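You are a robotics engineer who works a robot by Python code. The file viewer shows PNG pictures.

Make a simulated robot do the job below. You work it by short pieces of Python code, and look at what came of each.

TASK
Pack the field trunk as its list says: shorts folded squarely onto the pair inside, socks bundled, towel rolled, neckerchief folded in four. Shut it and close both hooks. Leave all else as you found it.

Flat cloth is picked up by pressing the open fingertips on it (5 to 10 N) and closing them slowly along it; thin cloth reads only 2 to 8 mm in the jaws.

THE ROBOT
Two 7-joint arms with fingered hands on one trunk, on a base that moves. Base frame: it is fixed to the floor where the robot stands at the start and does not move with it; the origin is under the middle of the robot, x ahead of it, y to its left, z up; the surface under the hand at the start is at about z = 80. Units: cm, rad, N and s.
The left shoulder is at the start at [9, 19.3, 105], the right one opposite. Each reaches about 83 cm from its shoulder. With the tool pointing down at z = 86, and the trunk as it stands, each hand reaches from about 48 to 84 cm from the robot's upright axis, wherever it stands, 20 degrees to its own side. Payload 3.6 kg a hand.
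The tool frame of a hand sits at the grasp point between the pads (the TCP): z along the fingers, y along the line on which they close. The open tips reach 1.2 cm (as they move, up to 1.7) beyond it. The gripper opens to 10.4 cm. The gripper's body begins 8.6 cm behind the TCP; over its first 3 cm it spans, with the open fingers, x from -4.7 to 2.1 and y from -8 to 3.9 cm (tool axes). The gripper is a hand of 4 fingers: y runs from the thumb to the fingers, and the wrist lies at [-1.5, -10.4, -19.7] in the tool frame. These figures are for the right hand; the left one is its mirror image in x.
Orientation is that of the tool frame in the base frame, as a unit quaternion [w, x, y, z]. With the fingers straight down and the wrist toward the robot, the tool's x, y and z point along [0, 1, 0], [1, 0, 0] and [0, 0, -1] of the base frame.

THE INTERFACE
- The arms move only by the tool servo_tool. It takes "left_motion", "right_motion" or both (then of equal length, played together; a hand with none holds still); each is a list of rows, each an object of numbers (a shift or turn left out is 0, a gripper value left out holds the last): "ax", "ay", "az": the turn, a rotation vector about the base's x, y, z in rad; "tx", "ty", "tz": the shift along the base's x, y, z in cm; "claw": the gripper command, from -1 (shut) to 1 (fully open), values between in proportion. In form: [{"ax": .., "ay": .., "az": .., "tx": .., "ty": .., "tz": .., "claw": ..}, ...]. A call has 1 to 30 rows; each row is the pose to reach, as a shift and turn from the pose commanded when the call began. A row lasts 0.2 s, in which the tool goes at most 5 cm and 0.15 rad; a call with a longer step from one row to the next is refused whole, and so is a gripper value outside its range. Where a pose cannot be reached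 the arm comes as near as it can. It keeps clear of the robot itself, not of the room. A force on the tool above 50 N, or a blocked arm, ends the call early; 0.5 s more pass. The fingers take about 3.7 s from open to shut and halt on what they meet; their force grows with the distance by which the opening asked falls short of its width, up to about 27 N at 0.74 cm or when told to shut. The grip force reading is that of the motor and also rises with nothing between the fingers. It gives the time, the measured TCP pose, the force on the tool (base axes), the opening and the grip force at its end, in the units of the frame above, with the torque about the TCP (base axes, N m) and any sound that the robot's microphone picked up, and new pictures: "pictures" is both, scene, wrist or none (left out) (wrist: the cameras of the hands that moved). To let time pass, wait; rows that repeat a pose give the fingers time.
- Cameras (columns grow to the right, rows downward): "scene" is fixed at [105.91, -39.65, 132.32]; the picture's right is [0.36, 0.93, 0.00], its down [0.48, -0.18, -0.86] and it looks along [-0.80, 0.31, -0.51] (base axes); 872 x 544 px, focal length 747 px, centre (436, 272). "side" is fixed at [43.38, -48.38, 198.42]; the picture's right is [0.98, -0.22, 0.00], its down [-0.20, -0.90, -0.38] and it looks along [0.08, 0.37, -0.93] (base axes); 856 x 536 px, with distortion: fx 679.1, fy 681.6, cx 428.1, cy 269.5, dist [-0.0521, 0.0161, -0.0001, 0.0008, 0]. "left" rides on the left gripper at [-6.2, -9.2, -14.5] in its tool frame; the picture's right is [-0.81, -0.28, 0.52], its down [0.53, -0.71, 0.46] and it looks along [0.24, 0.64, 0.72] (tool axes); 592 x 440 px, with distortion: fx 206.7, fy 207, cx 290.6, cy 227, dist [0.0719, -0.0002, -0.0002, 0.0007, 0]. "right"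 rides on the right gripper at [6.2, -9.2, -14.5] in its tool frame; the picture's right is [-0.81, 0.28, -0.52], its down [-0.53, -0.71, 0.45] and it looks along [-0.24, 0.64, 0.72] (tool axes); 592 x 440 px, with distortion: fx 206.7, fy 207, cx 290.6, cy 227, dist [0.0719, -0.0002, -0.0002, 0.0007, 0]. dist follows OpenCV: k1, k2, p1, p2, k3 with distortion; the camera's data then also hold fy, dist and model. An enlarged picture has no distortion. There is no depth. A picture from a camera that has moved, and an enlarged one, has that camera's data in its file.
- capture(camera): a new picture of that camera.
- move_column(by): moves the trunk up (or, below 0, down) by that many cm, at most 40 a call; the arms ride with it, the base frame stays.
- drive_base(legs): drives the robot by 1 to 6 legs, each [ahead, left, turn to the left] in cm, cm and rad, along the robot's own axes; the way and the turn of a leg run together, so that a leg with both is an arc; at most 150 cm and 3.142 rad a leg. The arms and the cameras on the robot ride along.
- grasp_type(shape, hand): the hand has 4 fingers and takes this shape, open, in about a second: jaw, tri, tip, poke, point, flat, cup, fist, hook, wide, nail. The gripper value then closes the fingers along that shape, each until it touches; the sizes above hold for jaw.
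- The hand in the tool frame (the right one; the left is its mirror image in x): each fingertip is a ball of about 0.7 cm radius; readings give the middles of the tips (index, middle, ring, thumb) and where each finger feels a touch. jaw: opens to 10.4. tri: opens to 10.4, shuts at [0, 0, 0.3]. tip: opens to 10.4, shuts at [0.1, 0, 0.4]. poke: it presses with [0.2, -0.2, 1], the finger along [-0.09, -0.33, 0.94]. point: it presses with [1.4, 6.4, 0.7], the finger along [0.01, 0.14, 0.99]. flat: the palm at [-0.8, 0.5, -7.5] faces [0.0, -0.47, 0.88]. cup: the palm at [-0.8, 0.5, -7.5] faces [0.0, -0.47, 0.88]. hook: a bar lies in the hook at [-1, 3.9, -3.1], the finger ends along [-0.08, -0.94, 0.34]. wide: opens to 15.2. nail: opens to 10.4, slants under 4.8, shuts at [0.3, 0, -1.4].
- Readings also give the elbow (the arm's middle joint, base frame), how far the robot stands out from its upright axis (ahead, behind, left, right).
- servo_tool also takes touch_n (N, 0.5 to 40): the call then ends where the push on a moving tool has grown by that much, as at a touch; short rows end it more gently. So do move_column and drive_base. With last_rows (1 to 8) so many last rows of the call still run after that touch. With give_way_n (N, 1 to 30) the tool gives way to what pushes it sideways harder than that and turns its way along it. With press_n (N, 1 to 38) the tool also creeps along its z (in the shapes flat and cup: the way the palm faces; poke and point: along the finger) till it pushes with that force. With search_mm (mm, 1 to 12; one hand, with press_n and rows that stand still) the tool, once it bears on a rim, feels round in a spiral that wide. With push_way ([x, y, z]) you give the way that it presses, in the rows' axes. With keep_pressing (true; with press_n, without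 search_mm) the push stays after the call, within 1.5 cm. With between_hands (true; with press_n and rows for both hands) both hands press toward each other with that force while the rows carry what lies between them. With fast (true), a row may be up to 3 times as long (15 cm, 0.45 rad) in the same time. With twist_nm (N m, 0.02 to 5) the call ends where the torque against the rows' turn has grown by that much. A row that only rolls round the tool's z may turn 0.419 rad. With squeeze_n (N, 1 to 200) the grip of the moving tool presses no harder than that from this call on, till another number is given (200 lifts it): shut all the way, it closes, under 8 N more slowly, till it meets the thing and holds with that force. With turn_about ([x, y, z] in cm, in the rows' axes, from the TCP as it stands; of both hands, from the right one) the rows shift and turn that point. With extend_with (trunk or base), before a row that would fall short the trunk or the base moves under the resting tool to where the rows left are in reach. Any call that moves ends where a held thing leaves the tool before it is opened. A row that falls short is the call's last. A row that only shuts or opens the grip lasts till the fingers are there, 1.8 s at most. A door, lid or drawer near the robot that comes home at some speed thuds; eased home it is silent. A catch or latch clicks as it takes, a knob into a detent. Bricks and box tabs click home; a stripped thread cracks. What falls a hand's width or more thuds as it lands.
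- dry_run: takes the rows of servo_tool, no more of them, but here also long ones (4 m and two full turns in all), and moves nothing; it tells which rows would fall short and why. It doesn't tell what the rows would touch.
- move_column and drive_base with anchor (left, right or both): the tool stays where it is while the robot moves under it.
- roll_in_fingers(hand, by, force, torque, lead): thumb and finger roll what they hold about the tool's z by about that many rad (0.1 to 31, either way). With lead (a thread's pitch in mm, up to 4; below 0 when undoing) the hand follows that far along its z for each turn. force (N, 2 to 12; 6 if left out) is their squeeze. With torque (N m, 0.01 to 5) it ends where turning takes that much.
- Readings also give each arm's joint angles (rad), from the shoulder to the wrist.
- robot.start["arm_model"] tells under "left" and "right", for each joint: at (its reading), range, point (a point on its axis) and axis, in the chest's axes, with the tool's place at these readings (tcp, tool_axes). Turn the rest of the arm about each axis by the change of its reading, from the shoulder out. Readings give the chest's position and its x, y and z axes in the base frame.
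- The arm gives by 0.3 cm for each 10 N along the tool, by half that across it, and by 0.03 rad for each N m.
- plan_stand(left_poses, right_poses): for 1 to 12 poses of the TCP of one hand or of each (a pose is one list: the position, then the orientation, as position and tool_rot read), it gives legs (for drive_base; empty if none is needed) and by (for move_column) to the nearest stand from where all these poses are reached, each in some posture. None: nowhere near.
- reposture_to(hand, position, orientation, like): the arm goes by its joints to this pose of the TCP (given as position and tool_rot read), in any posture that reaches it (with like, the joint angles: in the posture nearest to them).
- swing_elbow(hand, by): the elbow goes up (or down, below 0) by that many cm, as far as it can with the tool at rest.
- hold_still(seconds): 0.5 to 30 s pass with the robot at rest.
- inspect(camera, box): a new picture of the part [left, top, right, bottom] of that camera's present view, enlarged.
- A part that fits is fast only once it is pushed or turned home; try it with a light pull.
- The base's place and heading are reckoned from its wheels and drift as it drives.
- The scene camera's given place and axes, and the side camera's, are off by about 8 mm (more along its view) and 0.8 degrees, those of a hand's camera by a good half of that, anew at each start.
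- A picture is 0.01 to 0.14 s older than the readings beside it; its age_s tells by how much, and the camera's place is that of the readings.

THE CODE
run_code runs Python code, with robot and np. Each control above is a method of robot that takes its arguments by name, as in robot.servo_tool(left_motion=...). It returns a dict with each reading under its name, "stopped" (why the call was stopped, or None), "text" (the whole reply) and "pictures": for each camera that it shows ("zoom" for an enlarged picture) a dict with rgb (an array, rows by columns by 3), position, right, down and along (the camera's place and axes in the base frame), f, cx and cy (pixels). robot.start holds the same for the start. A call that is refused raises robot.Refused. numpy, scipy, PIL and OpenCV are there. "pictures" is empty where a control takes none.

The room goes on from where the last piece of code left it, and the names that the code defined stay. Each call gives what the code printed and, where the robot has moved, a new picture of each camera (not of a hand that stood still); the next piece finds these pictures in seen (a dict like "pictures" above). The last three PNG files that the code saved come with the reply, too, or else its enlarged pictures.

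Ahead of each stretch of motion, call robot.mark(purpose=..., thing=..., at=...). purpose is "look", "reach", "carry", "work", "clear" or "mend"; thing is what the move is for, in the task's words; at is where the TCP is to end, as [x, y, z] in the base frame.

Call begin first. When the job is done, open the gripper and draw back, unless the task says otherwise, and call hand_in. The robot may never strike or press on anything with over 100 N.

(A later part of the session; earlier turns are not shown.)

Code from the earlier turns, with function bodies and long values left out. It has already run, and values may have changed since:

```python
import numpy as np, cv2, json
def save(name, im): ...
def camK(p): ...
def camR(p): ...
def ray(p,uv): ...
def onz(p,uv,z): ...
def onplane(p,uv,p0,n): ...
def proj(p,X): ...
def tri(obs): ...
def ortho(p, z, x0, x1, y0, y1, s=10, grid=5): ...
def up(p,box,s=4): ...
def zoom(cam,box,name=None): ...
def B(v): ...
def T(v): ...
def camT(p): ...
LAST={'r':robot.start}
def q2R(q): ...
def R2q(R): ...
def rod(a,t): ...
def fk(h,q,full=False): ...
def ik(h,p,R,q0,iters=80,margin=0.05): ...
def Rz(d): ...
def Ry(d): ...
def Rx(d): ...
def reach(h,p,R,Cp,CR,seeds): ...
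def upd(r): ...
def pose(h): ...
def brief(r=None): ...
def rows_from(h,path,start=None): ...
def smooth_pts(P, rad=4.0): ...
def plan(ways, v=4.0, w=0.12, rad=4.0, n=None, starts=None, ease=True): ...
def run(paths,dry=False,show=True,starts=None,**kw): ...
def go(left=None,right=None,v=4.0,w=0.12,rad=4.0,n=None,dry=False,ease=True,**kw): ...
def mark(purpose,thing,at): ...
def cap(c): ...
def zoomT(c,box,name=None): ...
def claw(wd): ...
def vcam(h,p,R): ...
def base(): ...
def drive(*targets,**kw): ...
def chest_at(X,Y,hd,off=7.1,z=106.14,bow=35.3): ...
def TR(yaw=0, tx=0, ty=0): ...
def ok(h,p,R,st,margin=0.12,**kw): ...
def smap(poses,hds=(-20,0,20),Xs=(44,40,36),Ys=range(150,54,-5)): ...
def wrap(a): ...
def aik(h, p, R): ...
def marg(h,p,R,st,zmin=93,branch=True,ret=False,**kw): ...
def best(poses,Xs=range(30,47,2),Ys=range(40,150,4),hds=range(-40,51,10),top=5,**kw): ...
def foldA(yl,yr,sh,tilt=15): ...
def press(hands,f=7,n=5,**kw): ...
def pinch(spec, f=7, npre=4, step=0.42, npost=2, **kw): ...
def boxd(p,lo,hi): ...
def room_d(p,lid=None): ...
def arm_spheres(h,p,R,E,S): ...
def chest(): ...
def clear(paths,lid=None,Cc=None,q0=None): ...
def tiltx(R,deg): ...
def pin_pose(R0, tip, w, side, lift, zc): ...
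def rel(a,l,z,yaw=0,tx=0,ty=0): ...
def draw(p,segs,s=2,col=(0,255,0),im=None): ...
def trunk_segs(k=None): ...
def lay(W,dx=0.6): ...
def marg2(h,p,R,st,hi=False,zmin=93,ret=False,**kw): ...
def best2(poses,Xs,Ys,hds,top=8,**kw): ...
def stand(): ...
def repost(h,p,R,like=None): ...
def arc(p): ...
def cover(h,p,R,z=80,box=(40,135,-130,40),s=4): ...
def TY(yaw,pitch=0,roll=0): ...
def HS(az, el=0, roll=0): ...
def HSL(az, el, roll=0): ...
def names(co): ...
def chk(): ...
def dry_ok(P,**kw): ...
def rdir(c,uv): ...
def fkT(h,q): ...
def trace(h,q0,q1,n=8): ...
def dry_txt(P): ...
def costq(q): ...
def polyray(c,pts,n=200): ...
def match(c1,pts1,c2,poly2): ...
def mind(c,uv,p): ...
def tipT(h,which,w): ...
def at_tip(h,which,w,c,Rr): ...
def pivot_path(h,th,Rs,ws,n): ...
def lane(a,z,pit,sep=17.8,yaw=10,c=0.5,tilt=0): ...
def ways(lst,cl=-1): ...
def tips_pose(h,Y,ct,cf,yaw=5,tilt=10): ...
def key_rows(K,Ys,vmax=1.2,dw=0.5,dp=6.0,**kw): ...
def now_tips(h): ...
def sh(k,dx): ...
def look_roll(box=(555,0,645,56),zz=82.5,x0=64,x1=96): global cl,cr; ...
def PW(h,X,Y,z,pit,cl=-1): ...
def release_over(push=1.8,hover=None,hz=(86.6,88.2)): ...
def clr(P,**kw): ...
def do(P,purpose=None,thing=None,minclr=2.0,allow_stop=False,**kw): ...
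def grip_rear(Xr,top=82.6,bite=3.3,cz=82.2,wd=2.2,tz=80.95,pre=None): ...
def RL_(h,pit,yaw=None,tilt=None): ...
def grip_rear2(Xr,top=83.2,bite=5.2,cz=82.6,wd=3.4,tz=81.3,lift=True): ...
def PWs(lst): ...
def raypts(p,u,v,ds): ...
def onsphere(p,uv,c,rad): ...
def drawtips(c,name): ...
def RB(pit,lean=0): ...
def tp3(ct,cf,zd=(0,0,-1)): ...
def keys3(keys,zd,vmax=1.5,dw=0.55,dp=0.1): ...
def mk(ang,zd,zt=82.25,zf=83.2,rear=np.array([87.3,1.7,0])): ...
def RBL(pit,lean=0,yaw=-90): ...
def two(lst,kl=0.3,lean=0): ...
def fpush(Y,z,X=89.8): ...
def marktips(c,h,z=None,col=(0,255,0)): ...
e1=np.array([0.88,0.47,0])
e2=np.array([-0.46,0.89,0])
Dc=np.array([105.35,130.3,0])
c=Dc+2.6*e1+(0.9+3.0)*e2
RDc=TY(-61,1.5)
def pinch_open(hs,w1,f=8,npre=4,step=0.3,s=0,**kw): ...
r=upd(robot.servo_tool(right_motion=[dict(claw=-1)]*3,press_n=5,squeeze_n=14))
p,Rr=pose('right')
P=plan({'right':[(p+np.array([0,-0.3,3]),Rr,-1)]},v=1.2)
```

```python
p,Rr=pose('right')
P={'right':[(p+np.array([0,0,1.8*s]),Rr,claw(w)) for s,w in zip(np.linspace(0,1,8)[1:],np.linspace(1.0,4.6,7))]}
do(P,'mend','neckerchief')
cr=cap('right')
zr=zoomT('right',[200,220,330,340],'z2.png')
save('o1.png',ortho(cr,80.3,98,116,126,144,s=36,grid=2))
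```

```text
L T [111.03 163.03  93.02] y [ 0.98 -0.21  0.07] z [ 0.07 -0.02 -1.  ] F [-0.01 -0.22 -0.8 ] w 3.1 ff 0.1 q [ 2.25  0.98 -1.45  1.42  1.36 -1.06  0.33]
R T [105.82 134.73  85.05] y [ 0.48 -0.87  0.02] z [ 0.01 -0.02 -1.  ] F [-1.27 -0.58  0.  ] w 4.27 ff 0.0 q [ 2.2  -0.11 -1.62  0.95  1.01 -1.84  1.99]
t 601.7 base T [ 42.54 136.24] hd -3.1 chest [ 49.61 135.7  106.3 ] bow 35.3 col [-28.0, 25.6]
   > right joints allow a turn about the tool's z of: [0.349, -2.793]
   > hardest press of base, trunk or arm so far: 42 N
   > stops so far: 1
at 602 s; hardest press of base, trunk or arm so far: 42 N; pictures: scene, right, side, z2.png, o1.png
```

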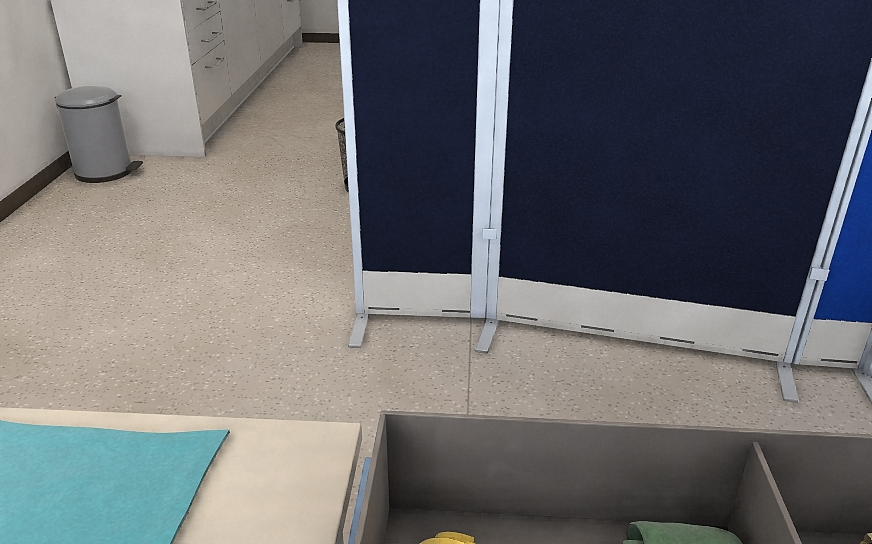

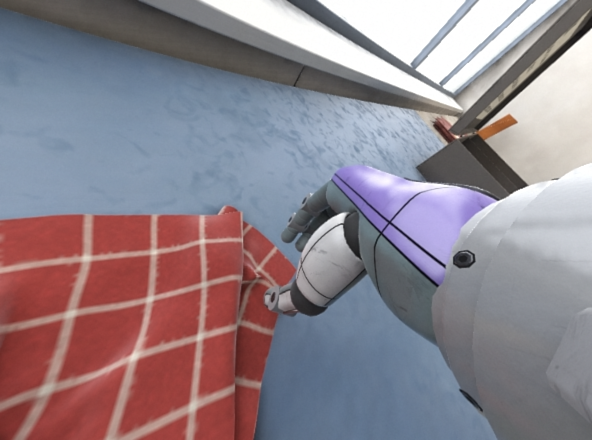

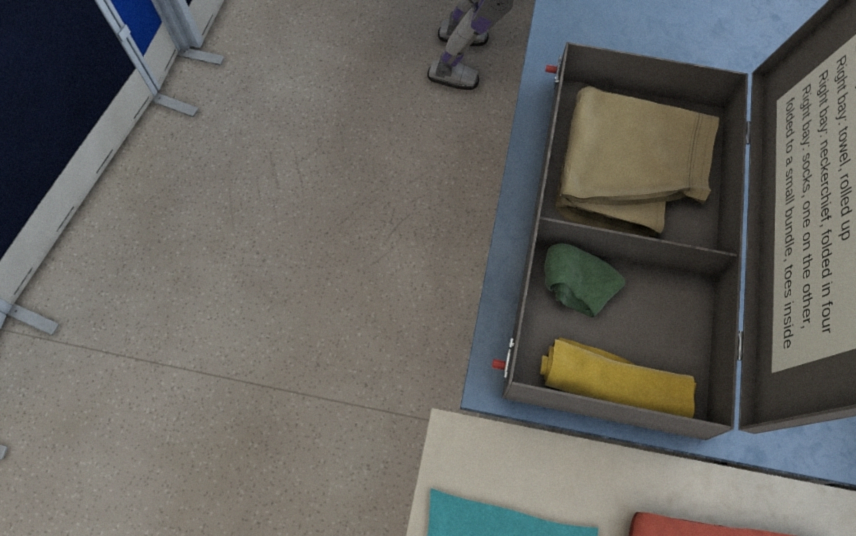

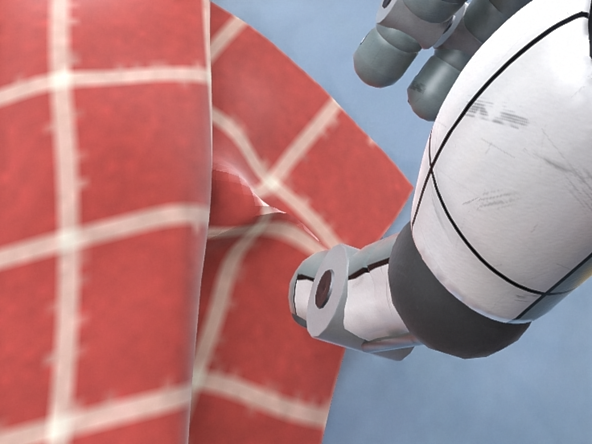

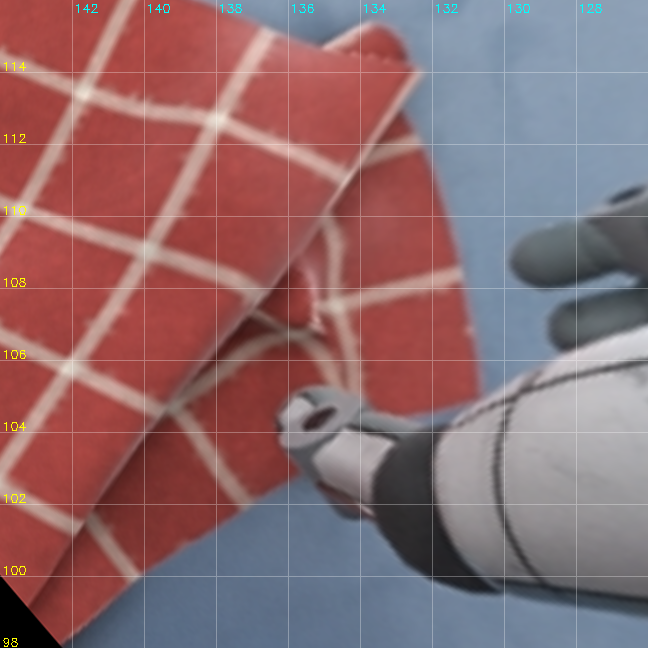

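```python
cl=cap('left')
zl=zoomT('left',[320,170,460,290],'z2.png')
print(onz(cl,(351,229),80.15))
Cc=np.array([119.4,155.6,0]); dn=np.array([-0.78,-0.62,0])
RC=TY(38,1.5)
c=Cc+dn*(1.5+2.25)+np.array([-0.62,0.78,0])*0.1
print(c,marg2('left',(c[0],c[1],81.3),RC,stand()))
P=plan({'left':[((115.5,155.5,89),TY(25,2),claw(3.0)),((c[0],c[1],84.5),RC,claw(3.0))],'right':[((104.5,131,87),TY(-45,2),claw(3.5)),((103.5,128.5,87.5),TY(-30,2),claw(3.0))]},v=3.2,w=0.12,rad=3)
print(len(P['right']),clr(P),dry_txt(P))
```

```text
[119.34 155.36  80.15]
[116.41 153.35   0.  ] 0.67
10 (8.6, "left least clearance (np.float64(8.6), 'knuck', 'table', 9) joint margin 0.61 end q [ 2.18  0.43 -1.6   1.04  0.92 -1.4   1.4 ]\nright least clearance (np.float64(9.3), 'knuck', 'table', 0) joint margin 0.17 end q [ 2.27  0.34 -1.62  1.6   0.97 -1.64  1.71]\n") dry: every row is in reach
at 602 s; hardest press of base, trunk or arm so far: 42 N; pictures: scene, side, z2.png
```

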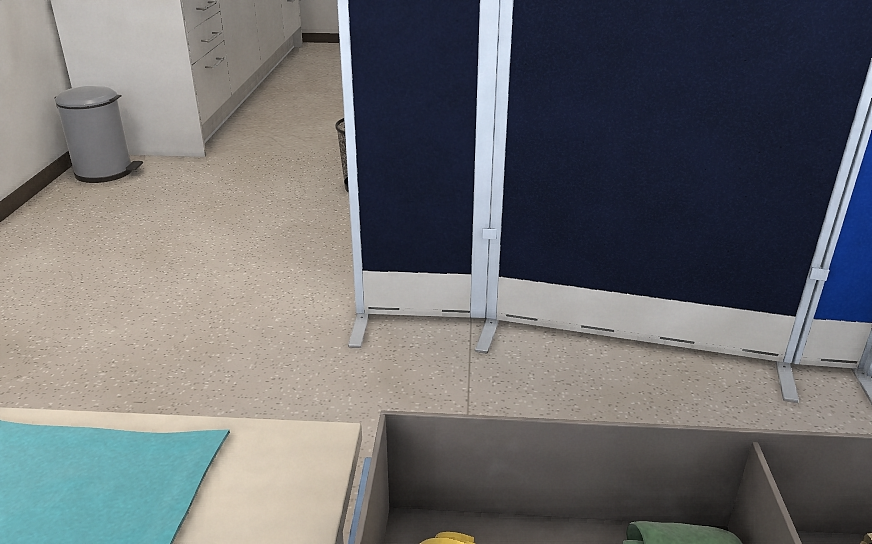

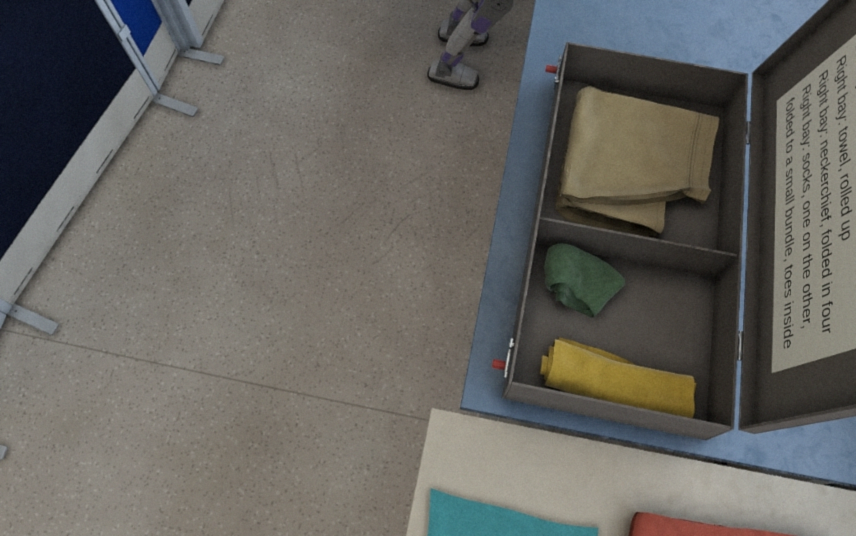

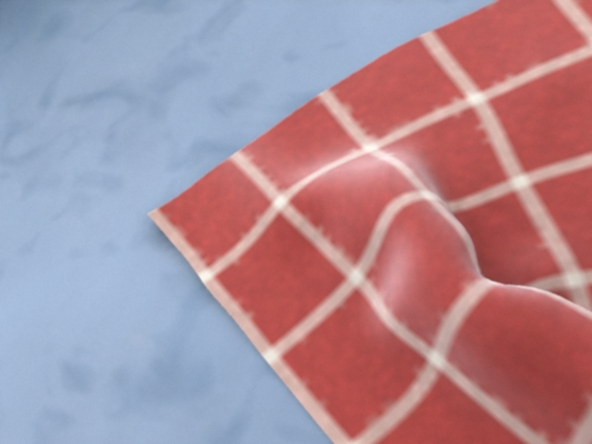

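```python
Cc=np.array([119.35,155.45,0]); tx_=np.array([-0.62,0.78,0])
c=Cc+dn*(1.9+2.15)-tx_*0.25
P=plan({'left':[((115.5,155.5,89),TY(25,2),claw(2.9)),((c[0],c[1],85),RC,claw(2.9)),((c[0],c[1],81.7),RC,claw(2.9))],'right':[((104.5,131,87),TY(-45,2),claw(3.5)),((103.7,129,87.5),TY(-33,2),claw(3.0)),((103.5,128.5,87.5),TY(-30,2),claw(3.0))]},v=3.0,w=0.12,rad=2)
do(P,'reach','neckerchief')
zl=zoomT('left',[230,200,390,340],'z1.png')
pinch_open(['left'],1.0,f=7,npre=4,step=0.32,s=-1,squeeze_n=200)
print(np.round(LAST['r']['left_fingertips'],2))
zl=zoomT('left',[230,200,390,340],'z2.png')
cr=cap('right'); print(proj(cr,pose('left')[0]))
```

```text
L T [116.35 152.73  81.7 ] y [0.79 0.61 0.03] z [ 0.02  0.01 -1.  ] F [ 0.17 -0.36 -0.6 ] w 2.88 ff 0.1 q [ 2.13  0.41 -1.59  1.03  0.88 -1.37  1.44]
R T [103.55 128.53  87.52] y [ 0.87 -0.5   0.04] z [ 0.03 -0.02 -1.  ] F [-0.7  -0.64  0.1 ] w 3.05 ff 0.1 q [ 2.27  0.34 -1.63  1.6   0.97 -1.64  1.71]
t 604.3 base T [ 42.53 136.25] hd -3.1 chest [ 49.63 135.69 106.24] bow 35.3 col [-28.0, 25.6]
   > left joints allow a turn about the tool's z of: [1.571, -0.524]
   > right joints allow a turn about the tool's z of: [1.396, -2.618]
   > hardest press of base, trunk or arm so far: 42 N
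   > stops so far: 1
L T [115.76 152.26  81.11] y [0.79 0.62 0.04] z [ 0.03  0.02 -1.  ] F [1.27 0.58 8.9 ] w 1.08 ff 9.3 q [ 2.11  0.42 -1.59  1.08  0.85 -1.38  1.48]
R T [103.46 128.53  87.55] y [ 0.87 -0.5   0.04] z [ 0.03 -0.02 -1.  ] F [-0.93 -0.86  0.2 ] w 3.05 ff 0.0 q [ 2.27  0.34 -1.63  1.6   0.97 -1.65  1.71]
t 606.8 base T [ 42.54 136.24] hd -3.1 chest [ 49.55 135.69 106.25] bow 35.2 col [-28.0, 25.6]
   > left joints allow a turn about the tool's z of: [1.745, -0.524]
   > hardest press of base, trunk or arm so far: 42 N
   > stops so far: 1
[[-0.7   1.08  0.3 ]
 [ 0.99  1.14  0.29]
 [ 2.82  0.76  0.  ]
 [-0.27 -0.22 -0.06]]
[[-125.9   113.06]]
at 608 s; hardest press of base, trunk or arm so far: 42 N; pictures: scene, right, left, side, z1.png, z2.png
```

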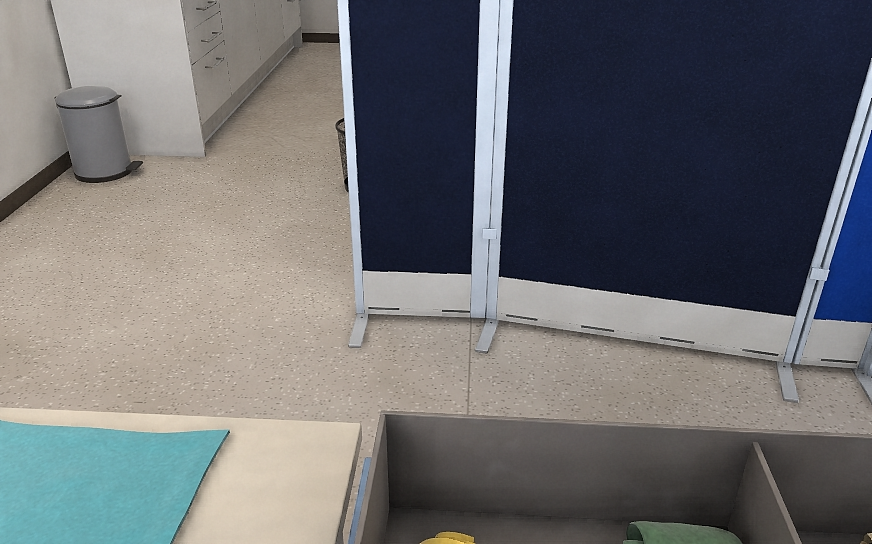

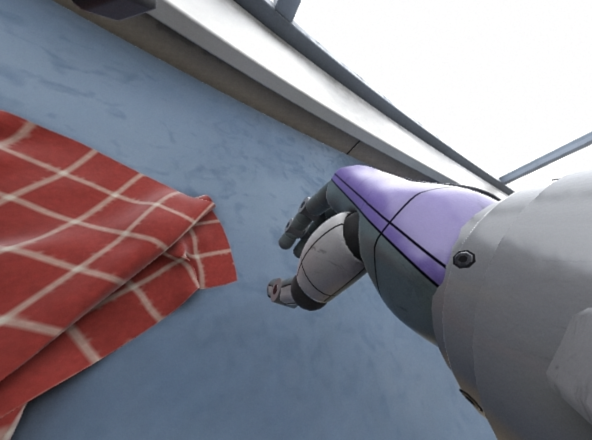

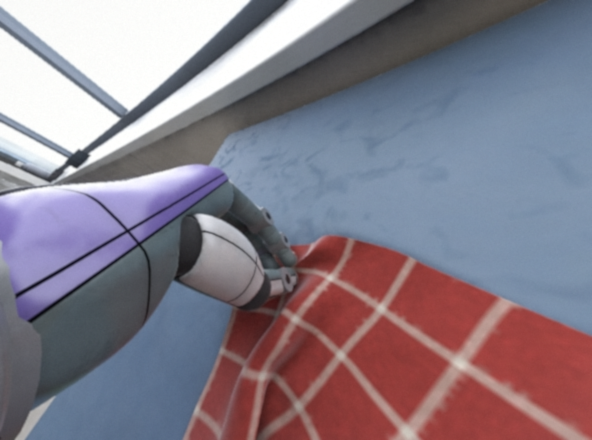

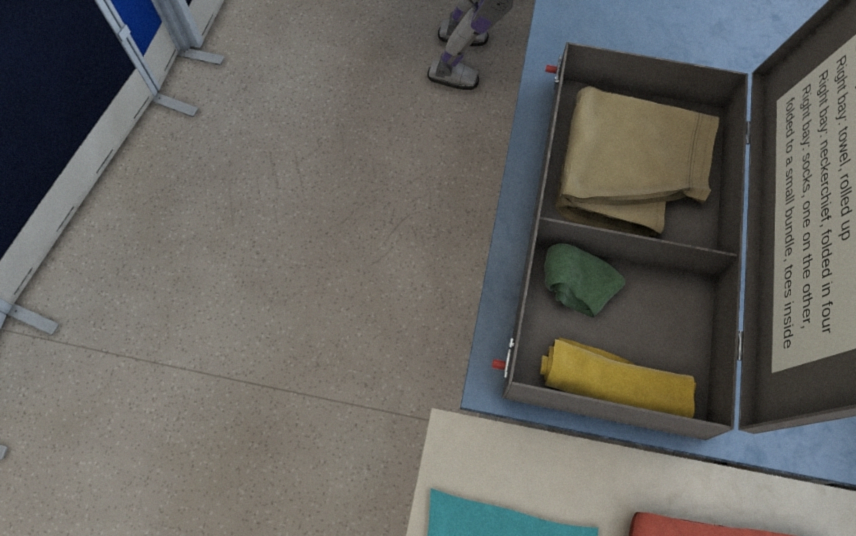

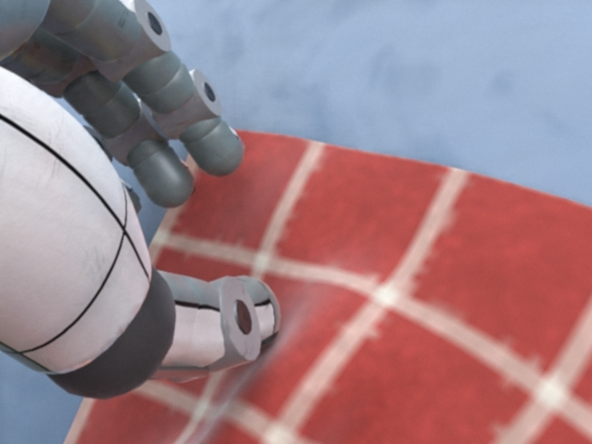

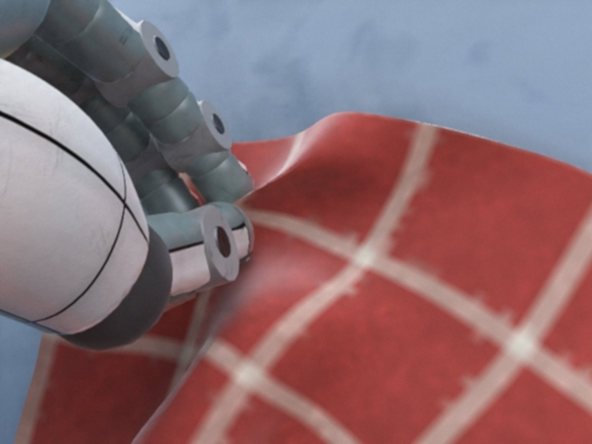

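```python
p,Rr=pose('left')
P={'left':[(p+np.array([0,0,0.15]),Rr,-1),(p+np.array([0,0,0.3]),Rr,-1),(p+np.array([0,0,1.0]),Rr,-1),(p+np.array([0,0,2.2]),Rr,-1)]}
do(P,'work','neckerchief',allow_stop=True,squeeze_n=9)
print(np.round(LAST['r']['left_fingertips'],2))
zl=zoomT('left',[230,200,390,340],'z2.png')
```

```text
L T [115.63 152.18  82.71] y [0.79 0.62 0.03] z [ 0.02  0.02 -1.  ] F [ 0.42 -0.69 -1.  ] w 0.53 ff 8.9 q [ 2.13  0.43 -1.57  1.09  0.87 -1.42  1.45]
R T [103.51 128.54  87.53] y [ 0.87 -0.5   0.04] z [ 0.03 -0.02 -1.  ] F [-0.7  -0.87  0.1 ] w 3.05 ff 0.0 q [ 2.27  0.34 -1.63  1.6   0.97 -1.65  1.71]
t 609.0 base T [ 42.52 136.25] hd -3.1 chest [ 49.64 135.7  106.24] bow 35.3 col [-28.0, 25.6]
   > left joints allow a turn about the tool's z of: [1.745, -0.524]
   > hardest press of base, trunk or arm so far: 42 N
   > stops so far: 1
[[-0.6   0.8   0.35]
 [ 1.11  0.7   0.29]
 [ 2.78  0.47 -0.11]
 [-0.1  -0.54  0.11]]
at 609 s; hardest press of base, trunk or arm so far: 42 N; pictures: scene, left, side, z2.png
```

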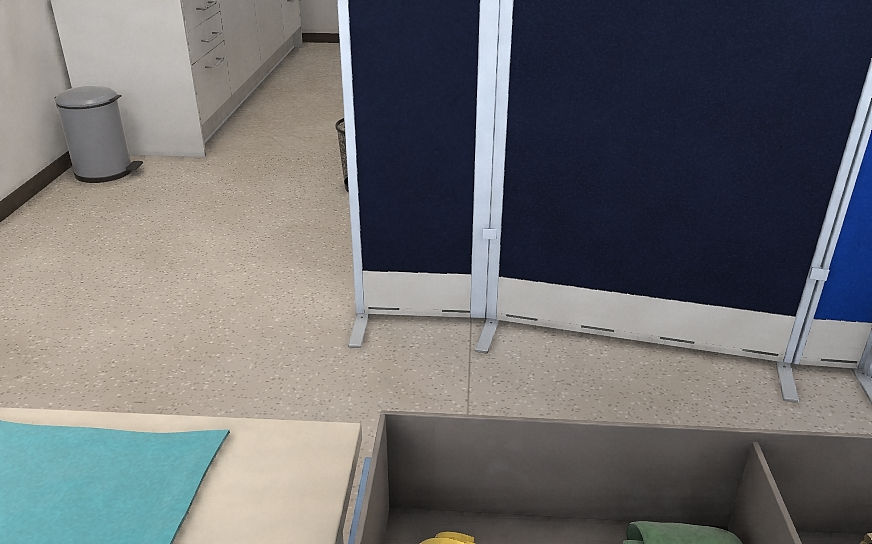

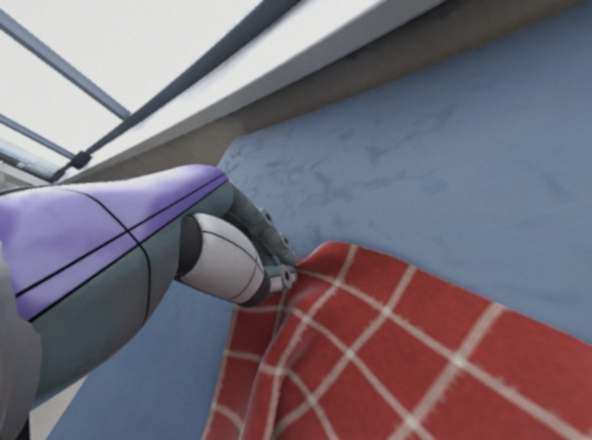

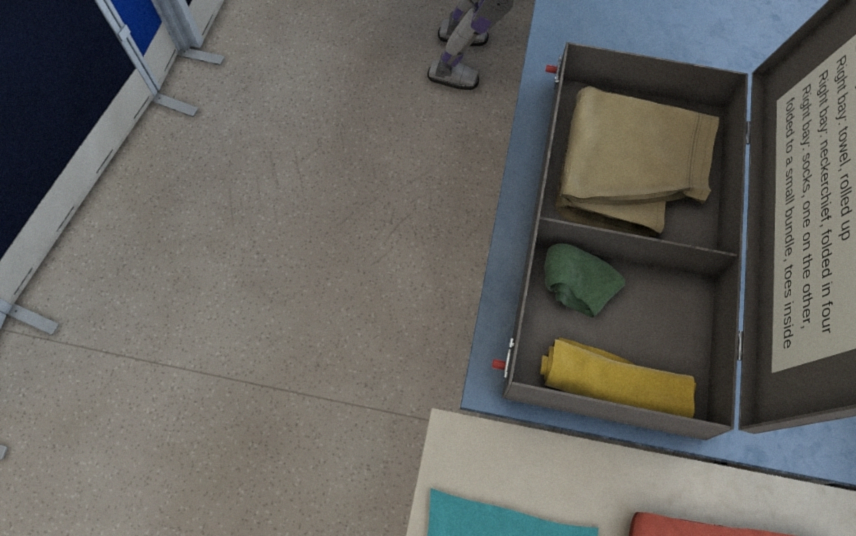

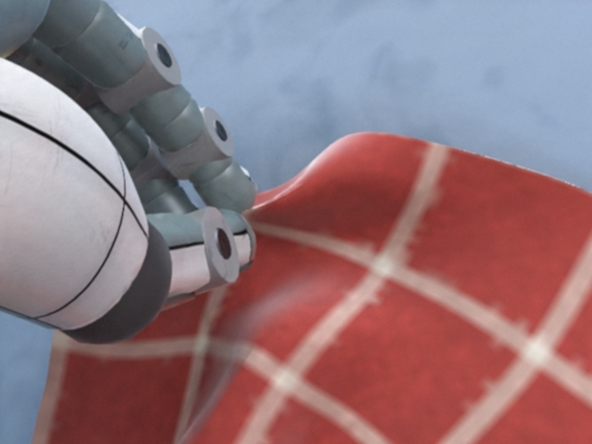

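```python
P=plan({'left':[((113,155,87),TY(36,2),-1),((103,164,89),TY(32,4),-1)]},v=2.6,w=0.1,rad=4)
print(clr(P))
do(P,'work','neckerchief',allow_stop=True)
cl=cap('left'); cr=cap('right')
save('o1.png',np.hstack([ortho(cl,80.3,80,125,120,175,s=11),ortho(cr,80.3,80,125,120,175,s=11)]))
```

```text
(7.5, "left least clearance (np.float64(7.5), 'knuck', 'table', 0) joint margin 0.47 end q [ 2.23  1.05 -1.54  1.88  0.91 -1.53  1.43]\n")
L T [102.99 163.99  89.03] y [0.84 0.53 0.07] z [ 0.06  0.04 -1.  ] F [-0.03 -0.67 -0.7 ] w 0.0 ff 8.8 q [ 2.24  1.05 -1.55  1.88  0.9  -1.54  1.44]
R T [103.51 128.53  87.51] y [ 0.87 -0.5   0.04] z [ 0.03 -0.02 -1.  ] F [-0.75 -0.78  0.  ] w 3.05 ff 0.0 q [ 2.27  0.34 -1.63  1.6   0.97 -1.64  1.71]
t 611.6 base T [ 42.54 136.24] hd -3.1 chest [ 49.61 135.7  106.3 ] bow 35.3 col [-28.0, 25.6]
   > left joints allow a turn about the tool's z of: [2.793, -2.269]
   > hardest press of base, trunk or arm so far: 42 N
   > stops so far: 1
at 612 s; hardest press of base, trunk or arm so far: 42 N; pictures: scene, left, side, o1.png
```

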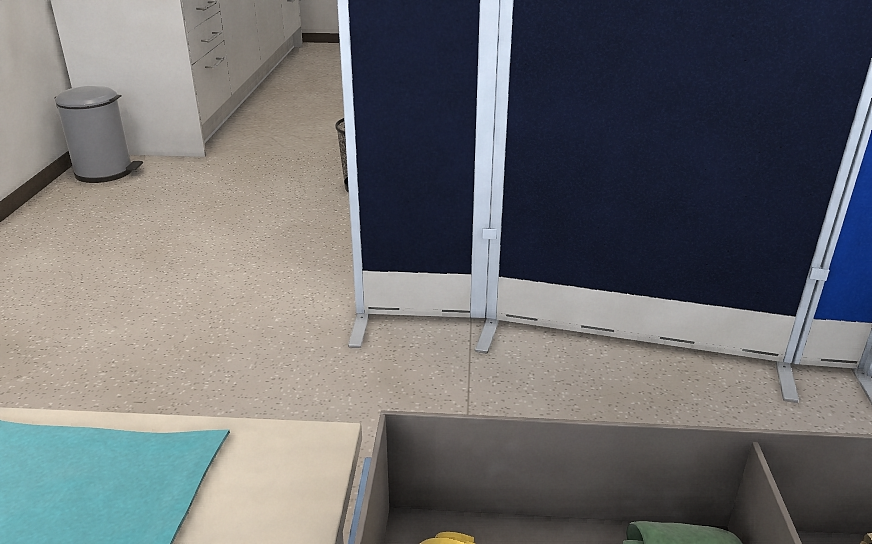

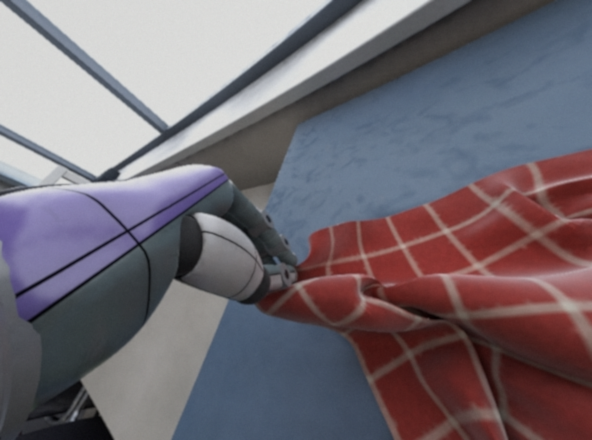

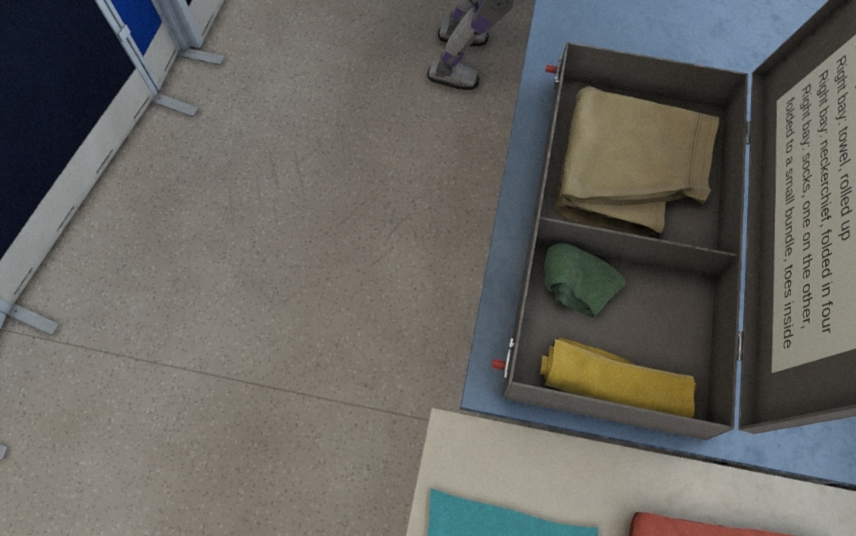

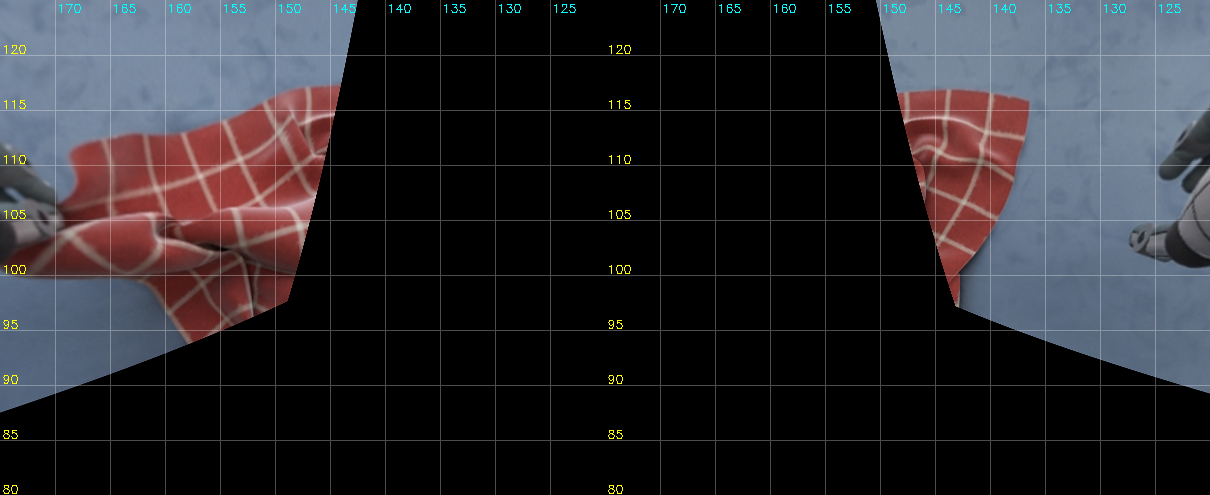

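```python
Dc=np.array([115.9,136.45,0])
for yaw in (-50,-42,-35,-25):
    yy=np.array([np.cos(np.radians(yaw)),np.sin(np.radians(yaw)),0]); c=Dc-yy*4.1
    print(yaw,marg2('right',(c[0],c[1],81.3),TY(yaw,1.5),stand(),ret=True))
zr=zoomT('right',[0,130,160,270],'z1.png')
```

```text
-50 -1
-42 -1
-35 (0.13, array([ 2.1 , -0.27, -1.55,  0.55,  0.82, -1.41,  1.45]))
-25 (0.29, array([ 2.11, -0.11, -1.59,  0.83,  0.86, -1.37,  1.41]))
at 612 s; hardest press of base, trunk or arm so far: 42 N; pictures: z1.png
```

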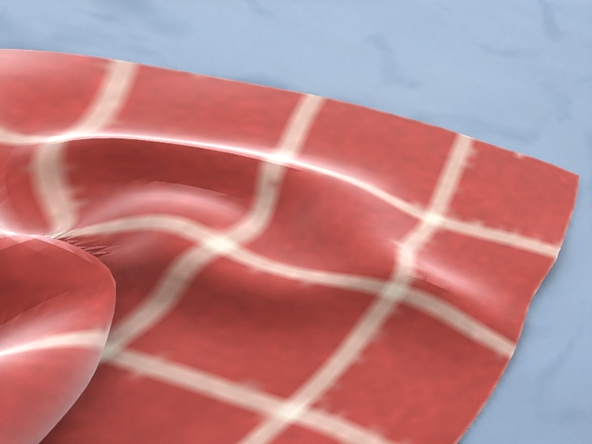

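```python
for Yb in (144,148,152):
    st=(43.2,Yb,-3.1)
    print(Yb,[marg2('right',(113.2,139.5,81.3),TY(y_,1.5),st) for y_ in (-48,-42,-35)], marg2('left',(103,164,89),TY(32,4),st))
print(LAST['r']['text'][:1500])
```

```text
144 [0.28, 0.35, 0.42] 0.46
148 [0.43, 0.48, 0.54] 0.44
152 [0.53, 0.59, 0.64] 0.44
time_s: 611.6
left_position: [161.54, 106.8, 89.03]
left_tool_rot: [0.023, 0.657, 0.753, 0.029]
left_wrist_force: [-0.3, -0.6, -0.7]
left_torque: [0.05, -0.08, 0.01]
left_gripper_width: 0.0
left_finger_force: 8.8
left_shape: jaw
left_fingertips: [[-0.64, 0.82, 0.42], [1.14, 0.56, 0.26], [2.83, 0.16, 0.05], [-0.1, -0.36, 0.2]]
left_joint angles: [2.238, 1.049, -1.546, 1.88, 0.904, -1.538, 1.44]
left_elbow: [139.5, 133.7, 106.1]
right_position: [147.36, 74.29, 87.51]
right_tool_rot: [0.018, 0.952, 0.306, 0.005]
right_wrist_force: [-1.0, -0.4, 0.0]
right_torque: [0.08, -0.18, 0.03]
right_gripper_width: 3.05
right_finger_force: 0.0
right_shape: jaw
right_fingertips: [[0.67, 2.17, 0.45], [-1.12, 2.22, 0.46], [-2.74, 2.2, 0.18], [-0.02, -2.34, 0.34]]
right_joint angles: [2.269, 0.339, -1.627, 1.599, 0.972, -1.644, 1.709]
right_elbow: [117.1, 64.5, 107.5]
left joints allow a turn about the tool's z of: [2.793, -2.269]
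trunk travel left (down, up): [-28.0, 25.6]
robot x, y, heading: [95.02, 106.5, -0.48]
stands out: [67.0, 29.0, 52.0, 33.0]
chest position: [101.24, 103.08, 106.3]
chest axes: [[0.7232, -0.3792, -0.5772], [0.4643, 0.8857, 0.0], [0.5112, -0.268, 0.8166]]
hardest press of base, trunk or arm so far: 42 N
stops so far: 1
at 612 s; hardest press of base, trunk or arm so far: 42 N; pictures: none, as the robot has not moved
```

```python
mark('reach','neckerchief',(113.2,139.5,81.3))
drive((43.0,149,-3.1),anchor='both')
cr=cap('right')
RDc=TY(-48,1.0)
P=plan({'right':[((110,136,87),TY(-42,2),claw(3.2)),((113.0,139.4,85.0),RDc,claw(3.2))]},v=3.0,w=0.12,rad=3)
print(len(P['right']),clr(P))
do(P,'reach','neckerchief')
zr=zoomT('right',[170,220,350,380],'z1.png'); save('z1.png',marktips(zr,'right',80.2))
cr=cap('right'); save('o1.png',ortho(cr,80.2,104,122,130,148,s=30,grid=2))
```

```text
legs [[-0.229, 12.765, 0.0]]
L T [103.02 163.92  89.04] y [0.85 0.52 0.07] z [ 0.06  0.04 -1.  ] F [ 0.25 -0.55 -0.7 ] w 0.0 ff 9.4 q [ 2.23  0.73 -1.54  1.87  0.91 -1.73  1.68]
R T [103.48 128.4   87.52] y [ 0.86 -0.5   0.04] z [ 0.03 -0.02 -1.  ] F [-0.7  -0.64 -0.1 ] w 3.05 ff 0.1 q [ 2.27  0.69 -1.63  1.76  0.95 -1.54  1.55]
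t 615.1 base T [ 43.01 149.1 ] hd -3.4 chest [ 50.11 148.48 106.28] bow 35.3 col [-28.0, 25.7]
   > hardest press of base, trunk or arm so far: 42 N
   > stops so far: 1
7 (9.1, "right least clearance (np.float64(9.1), 'knuck', 'table', 6) joint margin 0.4 end q [ 2.2   0.05 -1.63  0.88  0.96 -1.56  1.62]\n")
L T [103.02 163.93  89.05] y [0.85 0.52 0.07] z [ 0.06  0.04 -1.  ] F [ 0.16 -0.59 -0.7 ] w 0.0 ff 9.3 q [ 2.23  0.73 -1.54  1.87  0.91 -1.73  1.68]
R T [112.97 139.46  84.97] y [ 0.67 -0.74  0.02] z [ 0.01 -0.02 -1.  ] F [-1.29 -1.03  0.2 ] w 3.19 ff 0.0 q [ 2.2   0.05 -1.62  0.89  0.95 -1.57  1.62]
t 616.9 base T [ 43.   149.11] hd -3.4 chest [ 50.1  148.5  106.31] bow 35.2 col [-28.0, 25.7]
   > right joints allow a turn about the tool's z of: [0.349, -1.92]
   > hardest press of base, trunk or arm so far: 42 N
   > stops so far: 1
at 617 s; hardest press of base, trunk or arm so far: 42 N; pictures: scene, right, side, z1.png, o1.png
```

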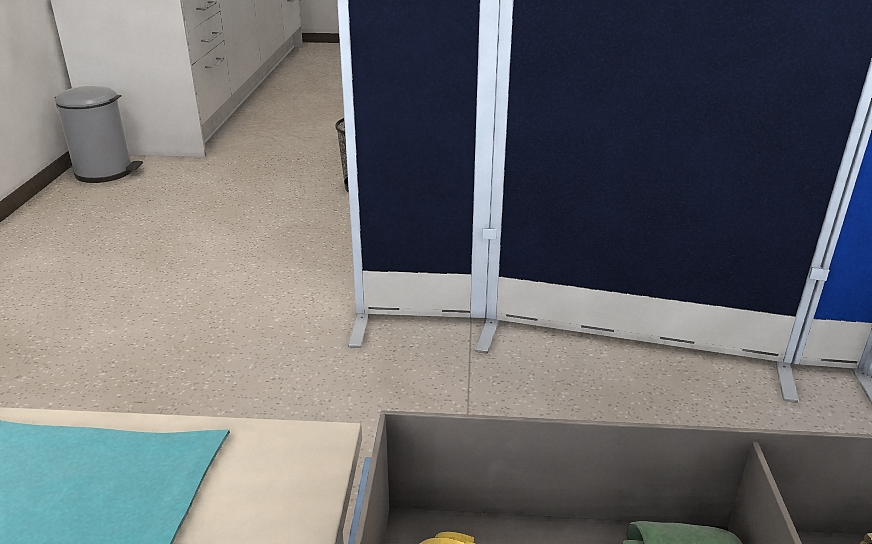

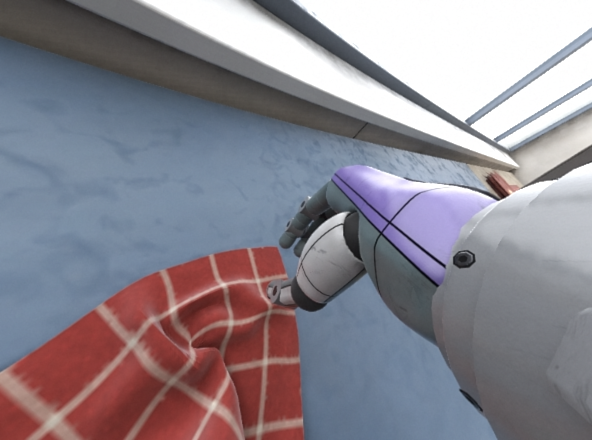

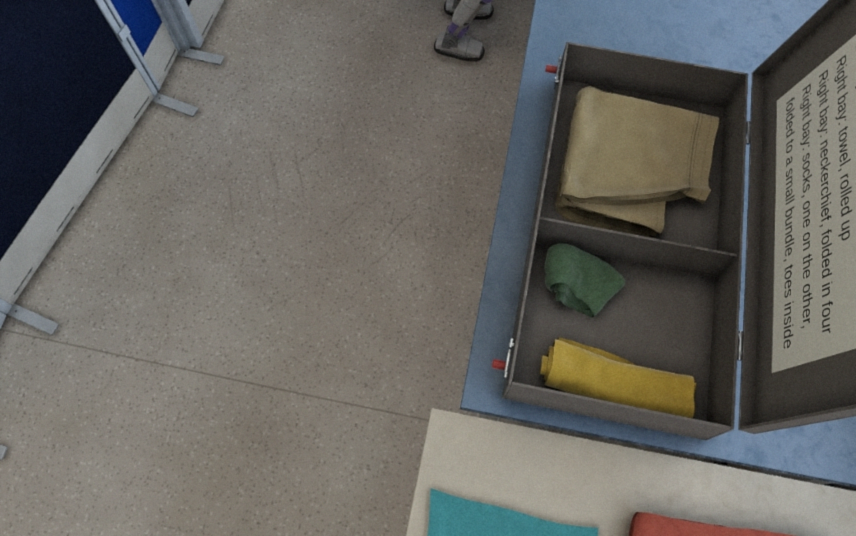

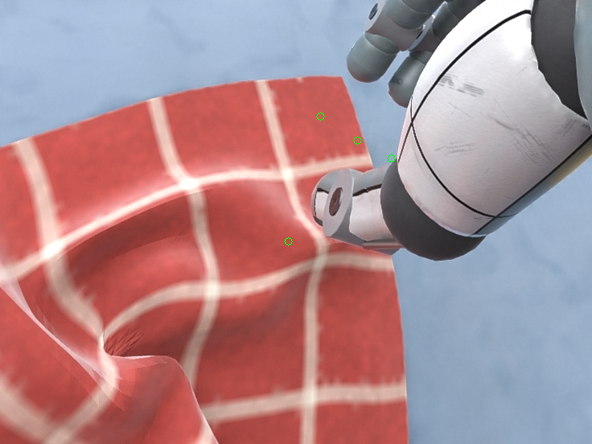

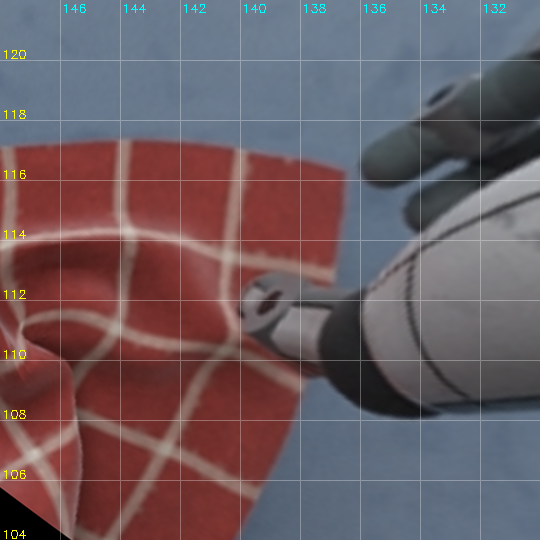

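```python
P=plan({'right':[((113.65,139.7,81.7),RDc,claw(3.2))]},v=1.8,w=0.1)
do(P,'reach','neckerchief')
pinch_open(['right'],1.0,f=7.5,npre=4,step=0.32,s=-1,squeeze_n=200)
print(np.round(LAST['r']['right_fingertips'],2))
zr=zoomT('right',[190,200,350,340],'z1.png')
p,Rr=pose('right')
P={'right':[(p+np.array([0,0,0.15]),Rr,-1),(p+np.array([0,0,0.3]),Rr,-1),(p+np.array([0,0,1.0]),Rr,-1),(p+np.array([0,0,2.4]),Rr,-1)]}
do(P,'work','neckerchief',allow_stop=True,squeeze_n=9)
print(np.round(LAST['r']['right_fingertips'],2))
zr=zoomT('right',[190,200,350,340],'z2.png')
```

```text
L T [103.01 163.95  89.05] y [0.85 0.52 0.07] z [ 0.06  0.04 -1.  ] F [ 0.29 -0.64 -0.9 ] w 0.0 ff 8.8 q [ 2.23  0.73 -1.54  1.87  0.91 -1.73  1.68]
R T [113.65 139.63  81.75] y [ 0.67 -0.74  0.02] z [ 0.01 -0.01 -1.  ] F [-0.96 -0.55  0.2 ] w 3.19 ff 0.1 q [ 2.14  0.02 -1.63  0.8   0.91 -1.5   1.61]
t 617.8 base T [ 43.01 149.12] hd -3.4 chest [ 50.09 148.51 106.31] bow 35.2 col [-28.0, 25.7]
   > right joints allow a turn about the tool's z of: [0.175, -1.92]
   > hardest press of base, trunk or arm so far: 42 N
   > stops so far: 1
L T [102.96 163.95  89.08] y [0.85 0.52 0.07] z [ 0.06  0.04 -1.  ] F [ 0.43 -0.46 -0.5 ] w 0.0 ff 9.5 q [ 2.23  0.73 -1.54  1.87  0.91 -1.73  1.68]
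R T [112.97 140.42  81.04] y [ 0.67 -0.74  0.02] z [ 0.02 -0.01 -1.  ] F [-0.24 -1.65  9.1 ] w 0.84 ff 3.8 q [ 2.12  0.02 -1.63  0.84  0.9  -1.52  1.66]
t 620.5 base T [ 43.01 149.12] hd -3.4 chest [ 50.03 148.51 106.31] bow 35.2 col [-28.0, 25.7]
   > right joints allow a turn about the tool's z of: [0.175, -1.92]
   > hardest press of base, trunk or arm so far: 42 N
   > stops so far: 1
[[ 0.56  0.87  0.35]
 [-1.    0.86  0.21]
 [-2.75  0.66  0.12]
 [-0.03 -0.27  0.01]]
STOPPED: stopped in row 4 (right hand): the held thing left the tool; the commanded pose is now the measured one
L T [103.01 163.95  89.07] y [0.85 0.52 0.07] z [ 0.06  0.04 -1.  ] F [ 0.26 -0.32 -0.6 ] w 0.0 ff 8.6 q [ 2.23  0.73 -1.54  1.87  0.91 -1.73  1.68]
R T [112.93 140.4   83.  ] y [ 0.67 -0.74  0.01] z [ 0.01 -0.01 -1.  ] F [-0.88 -0.73  0.4 ] w 0.0 ff 2.4 q [ 2.15  0.03 -1.61  0.85  0.91 -1.55  1.63]
t 622.1 base T [ 43.01 149.13] hd -3.4 chest [ 50.09 148.52 106.31] bow 35.2 col [-28.0, 25.6]
   > right joints allow a turn about the tool's z of: [0.175, -1.92]
   > hardest press of base, trunk or arm so far: 42 N
   > stops so far: 1
   > stopped in row 4 (right hand): the held thing left the tool; the commanded pose is now the measured one
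[[ 0.65  0.55  0.37]
 [-1.12  0.5   0.44]
 [-2.65  0.2  -0.01]
 [-0.11 -0.4   0.24]]
at 622 s; hardest press of base, trunk or arm so far: 42 N; pictures: scene, right, side, z1.png, z2.png
```

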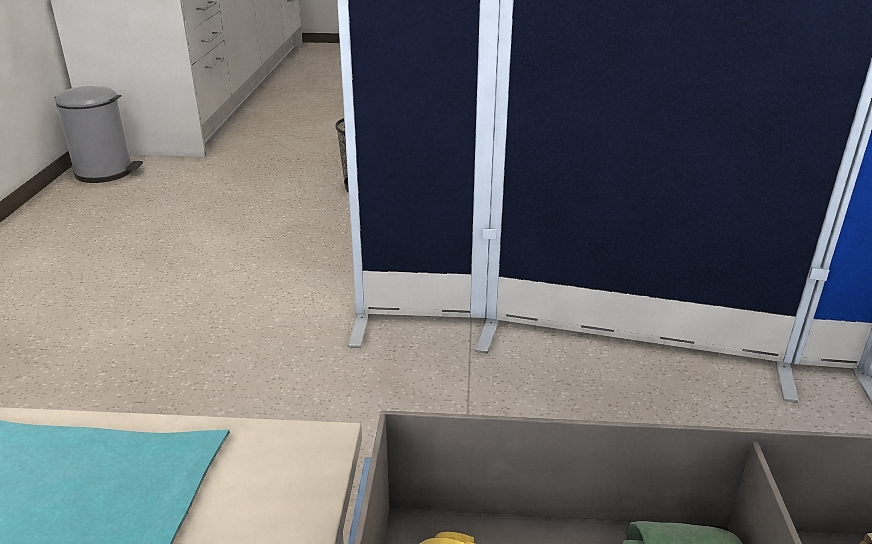

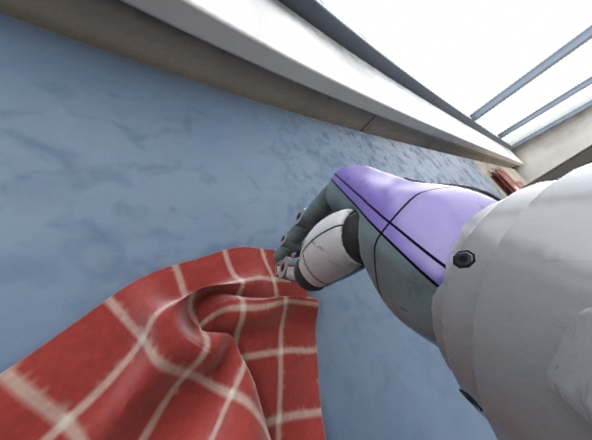

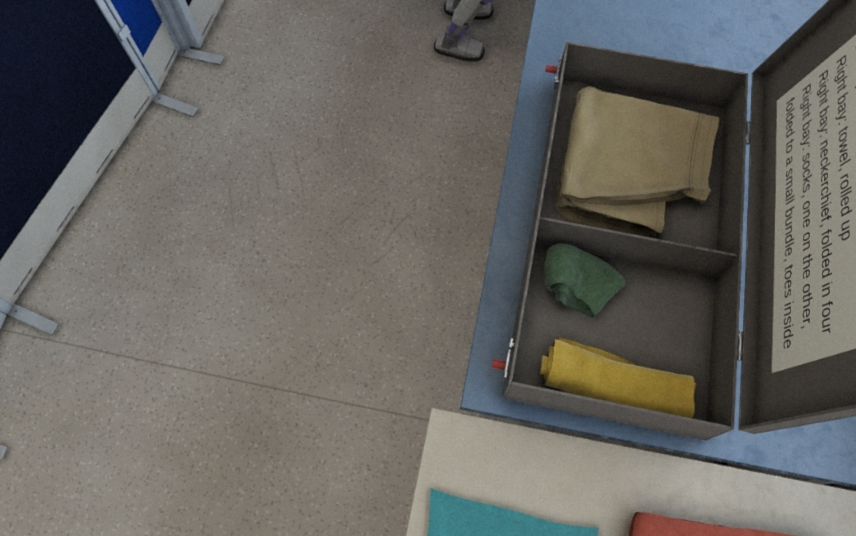

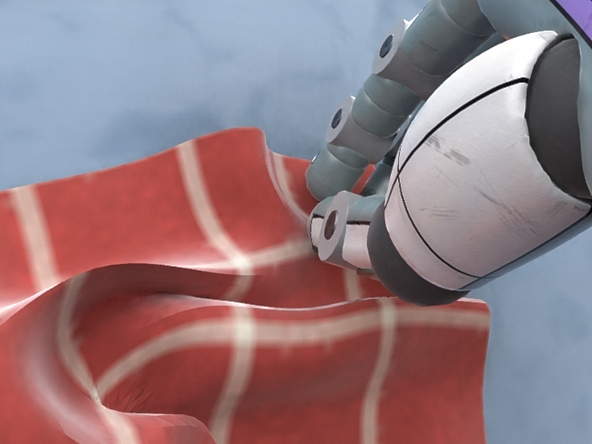

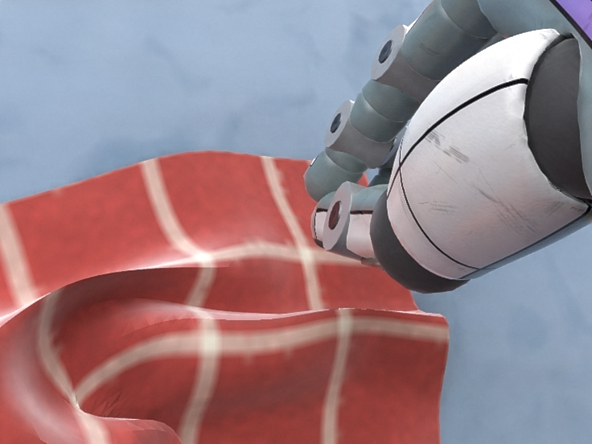

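```python
cr=cap('right'); print(cr['position'])
for z in (81,81.5,82):
    print(z,[np.round(onz(zr,uv,z),1)[:2] for uv in [(445,315),(345,310),(205,310)]])
print([np.round(onz(zr,uv,80.25),1)[:2] for uv in [(305,255),(343,330),(315,308),(205,340),(445,335)]])
save('o1.png',ortho(cr,81.2,102,120,132,150,s=34,grid=2))
```

```text
[111.25 151.6   97.39]
81 [array([109.4, 137.7]), array([110.9, 140.9]), array([112.4, 144.6])]
81.5 [array([109.5, 138.1]), array([110.9, 141.2]), array([112.4, 144.8])]
82 [array([109.5, 138.5]), array([110.9, 141.6]), array([112.3, 145.1])]
[array([112.8, 140.9]), array([110.4, 140.7]), array([111.3, 141.3]), array([111.8, 144.6]), array([108.8, 137.4])]
at 622 s; hardest press of base, trunk or arm so far: 42 N; pictures: o1.png
```

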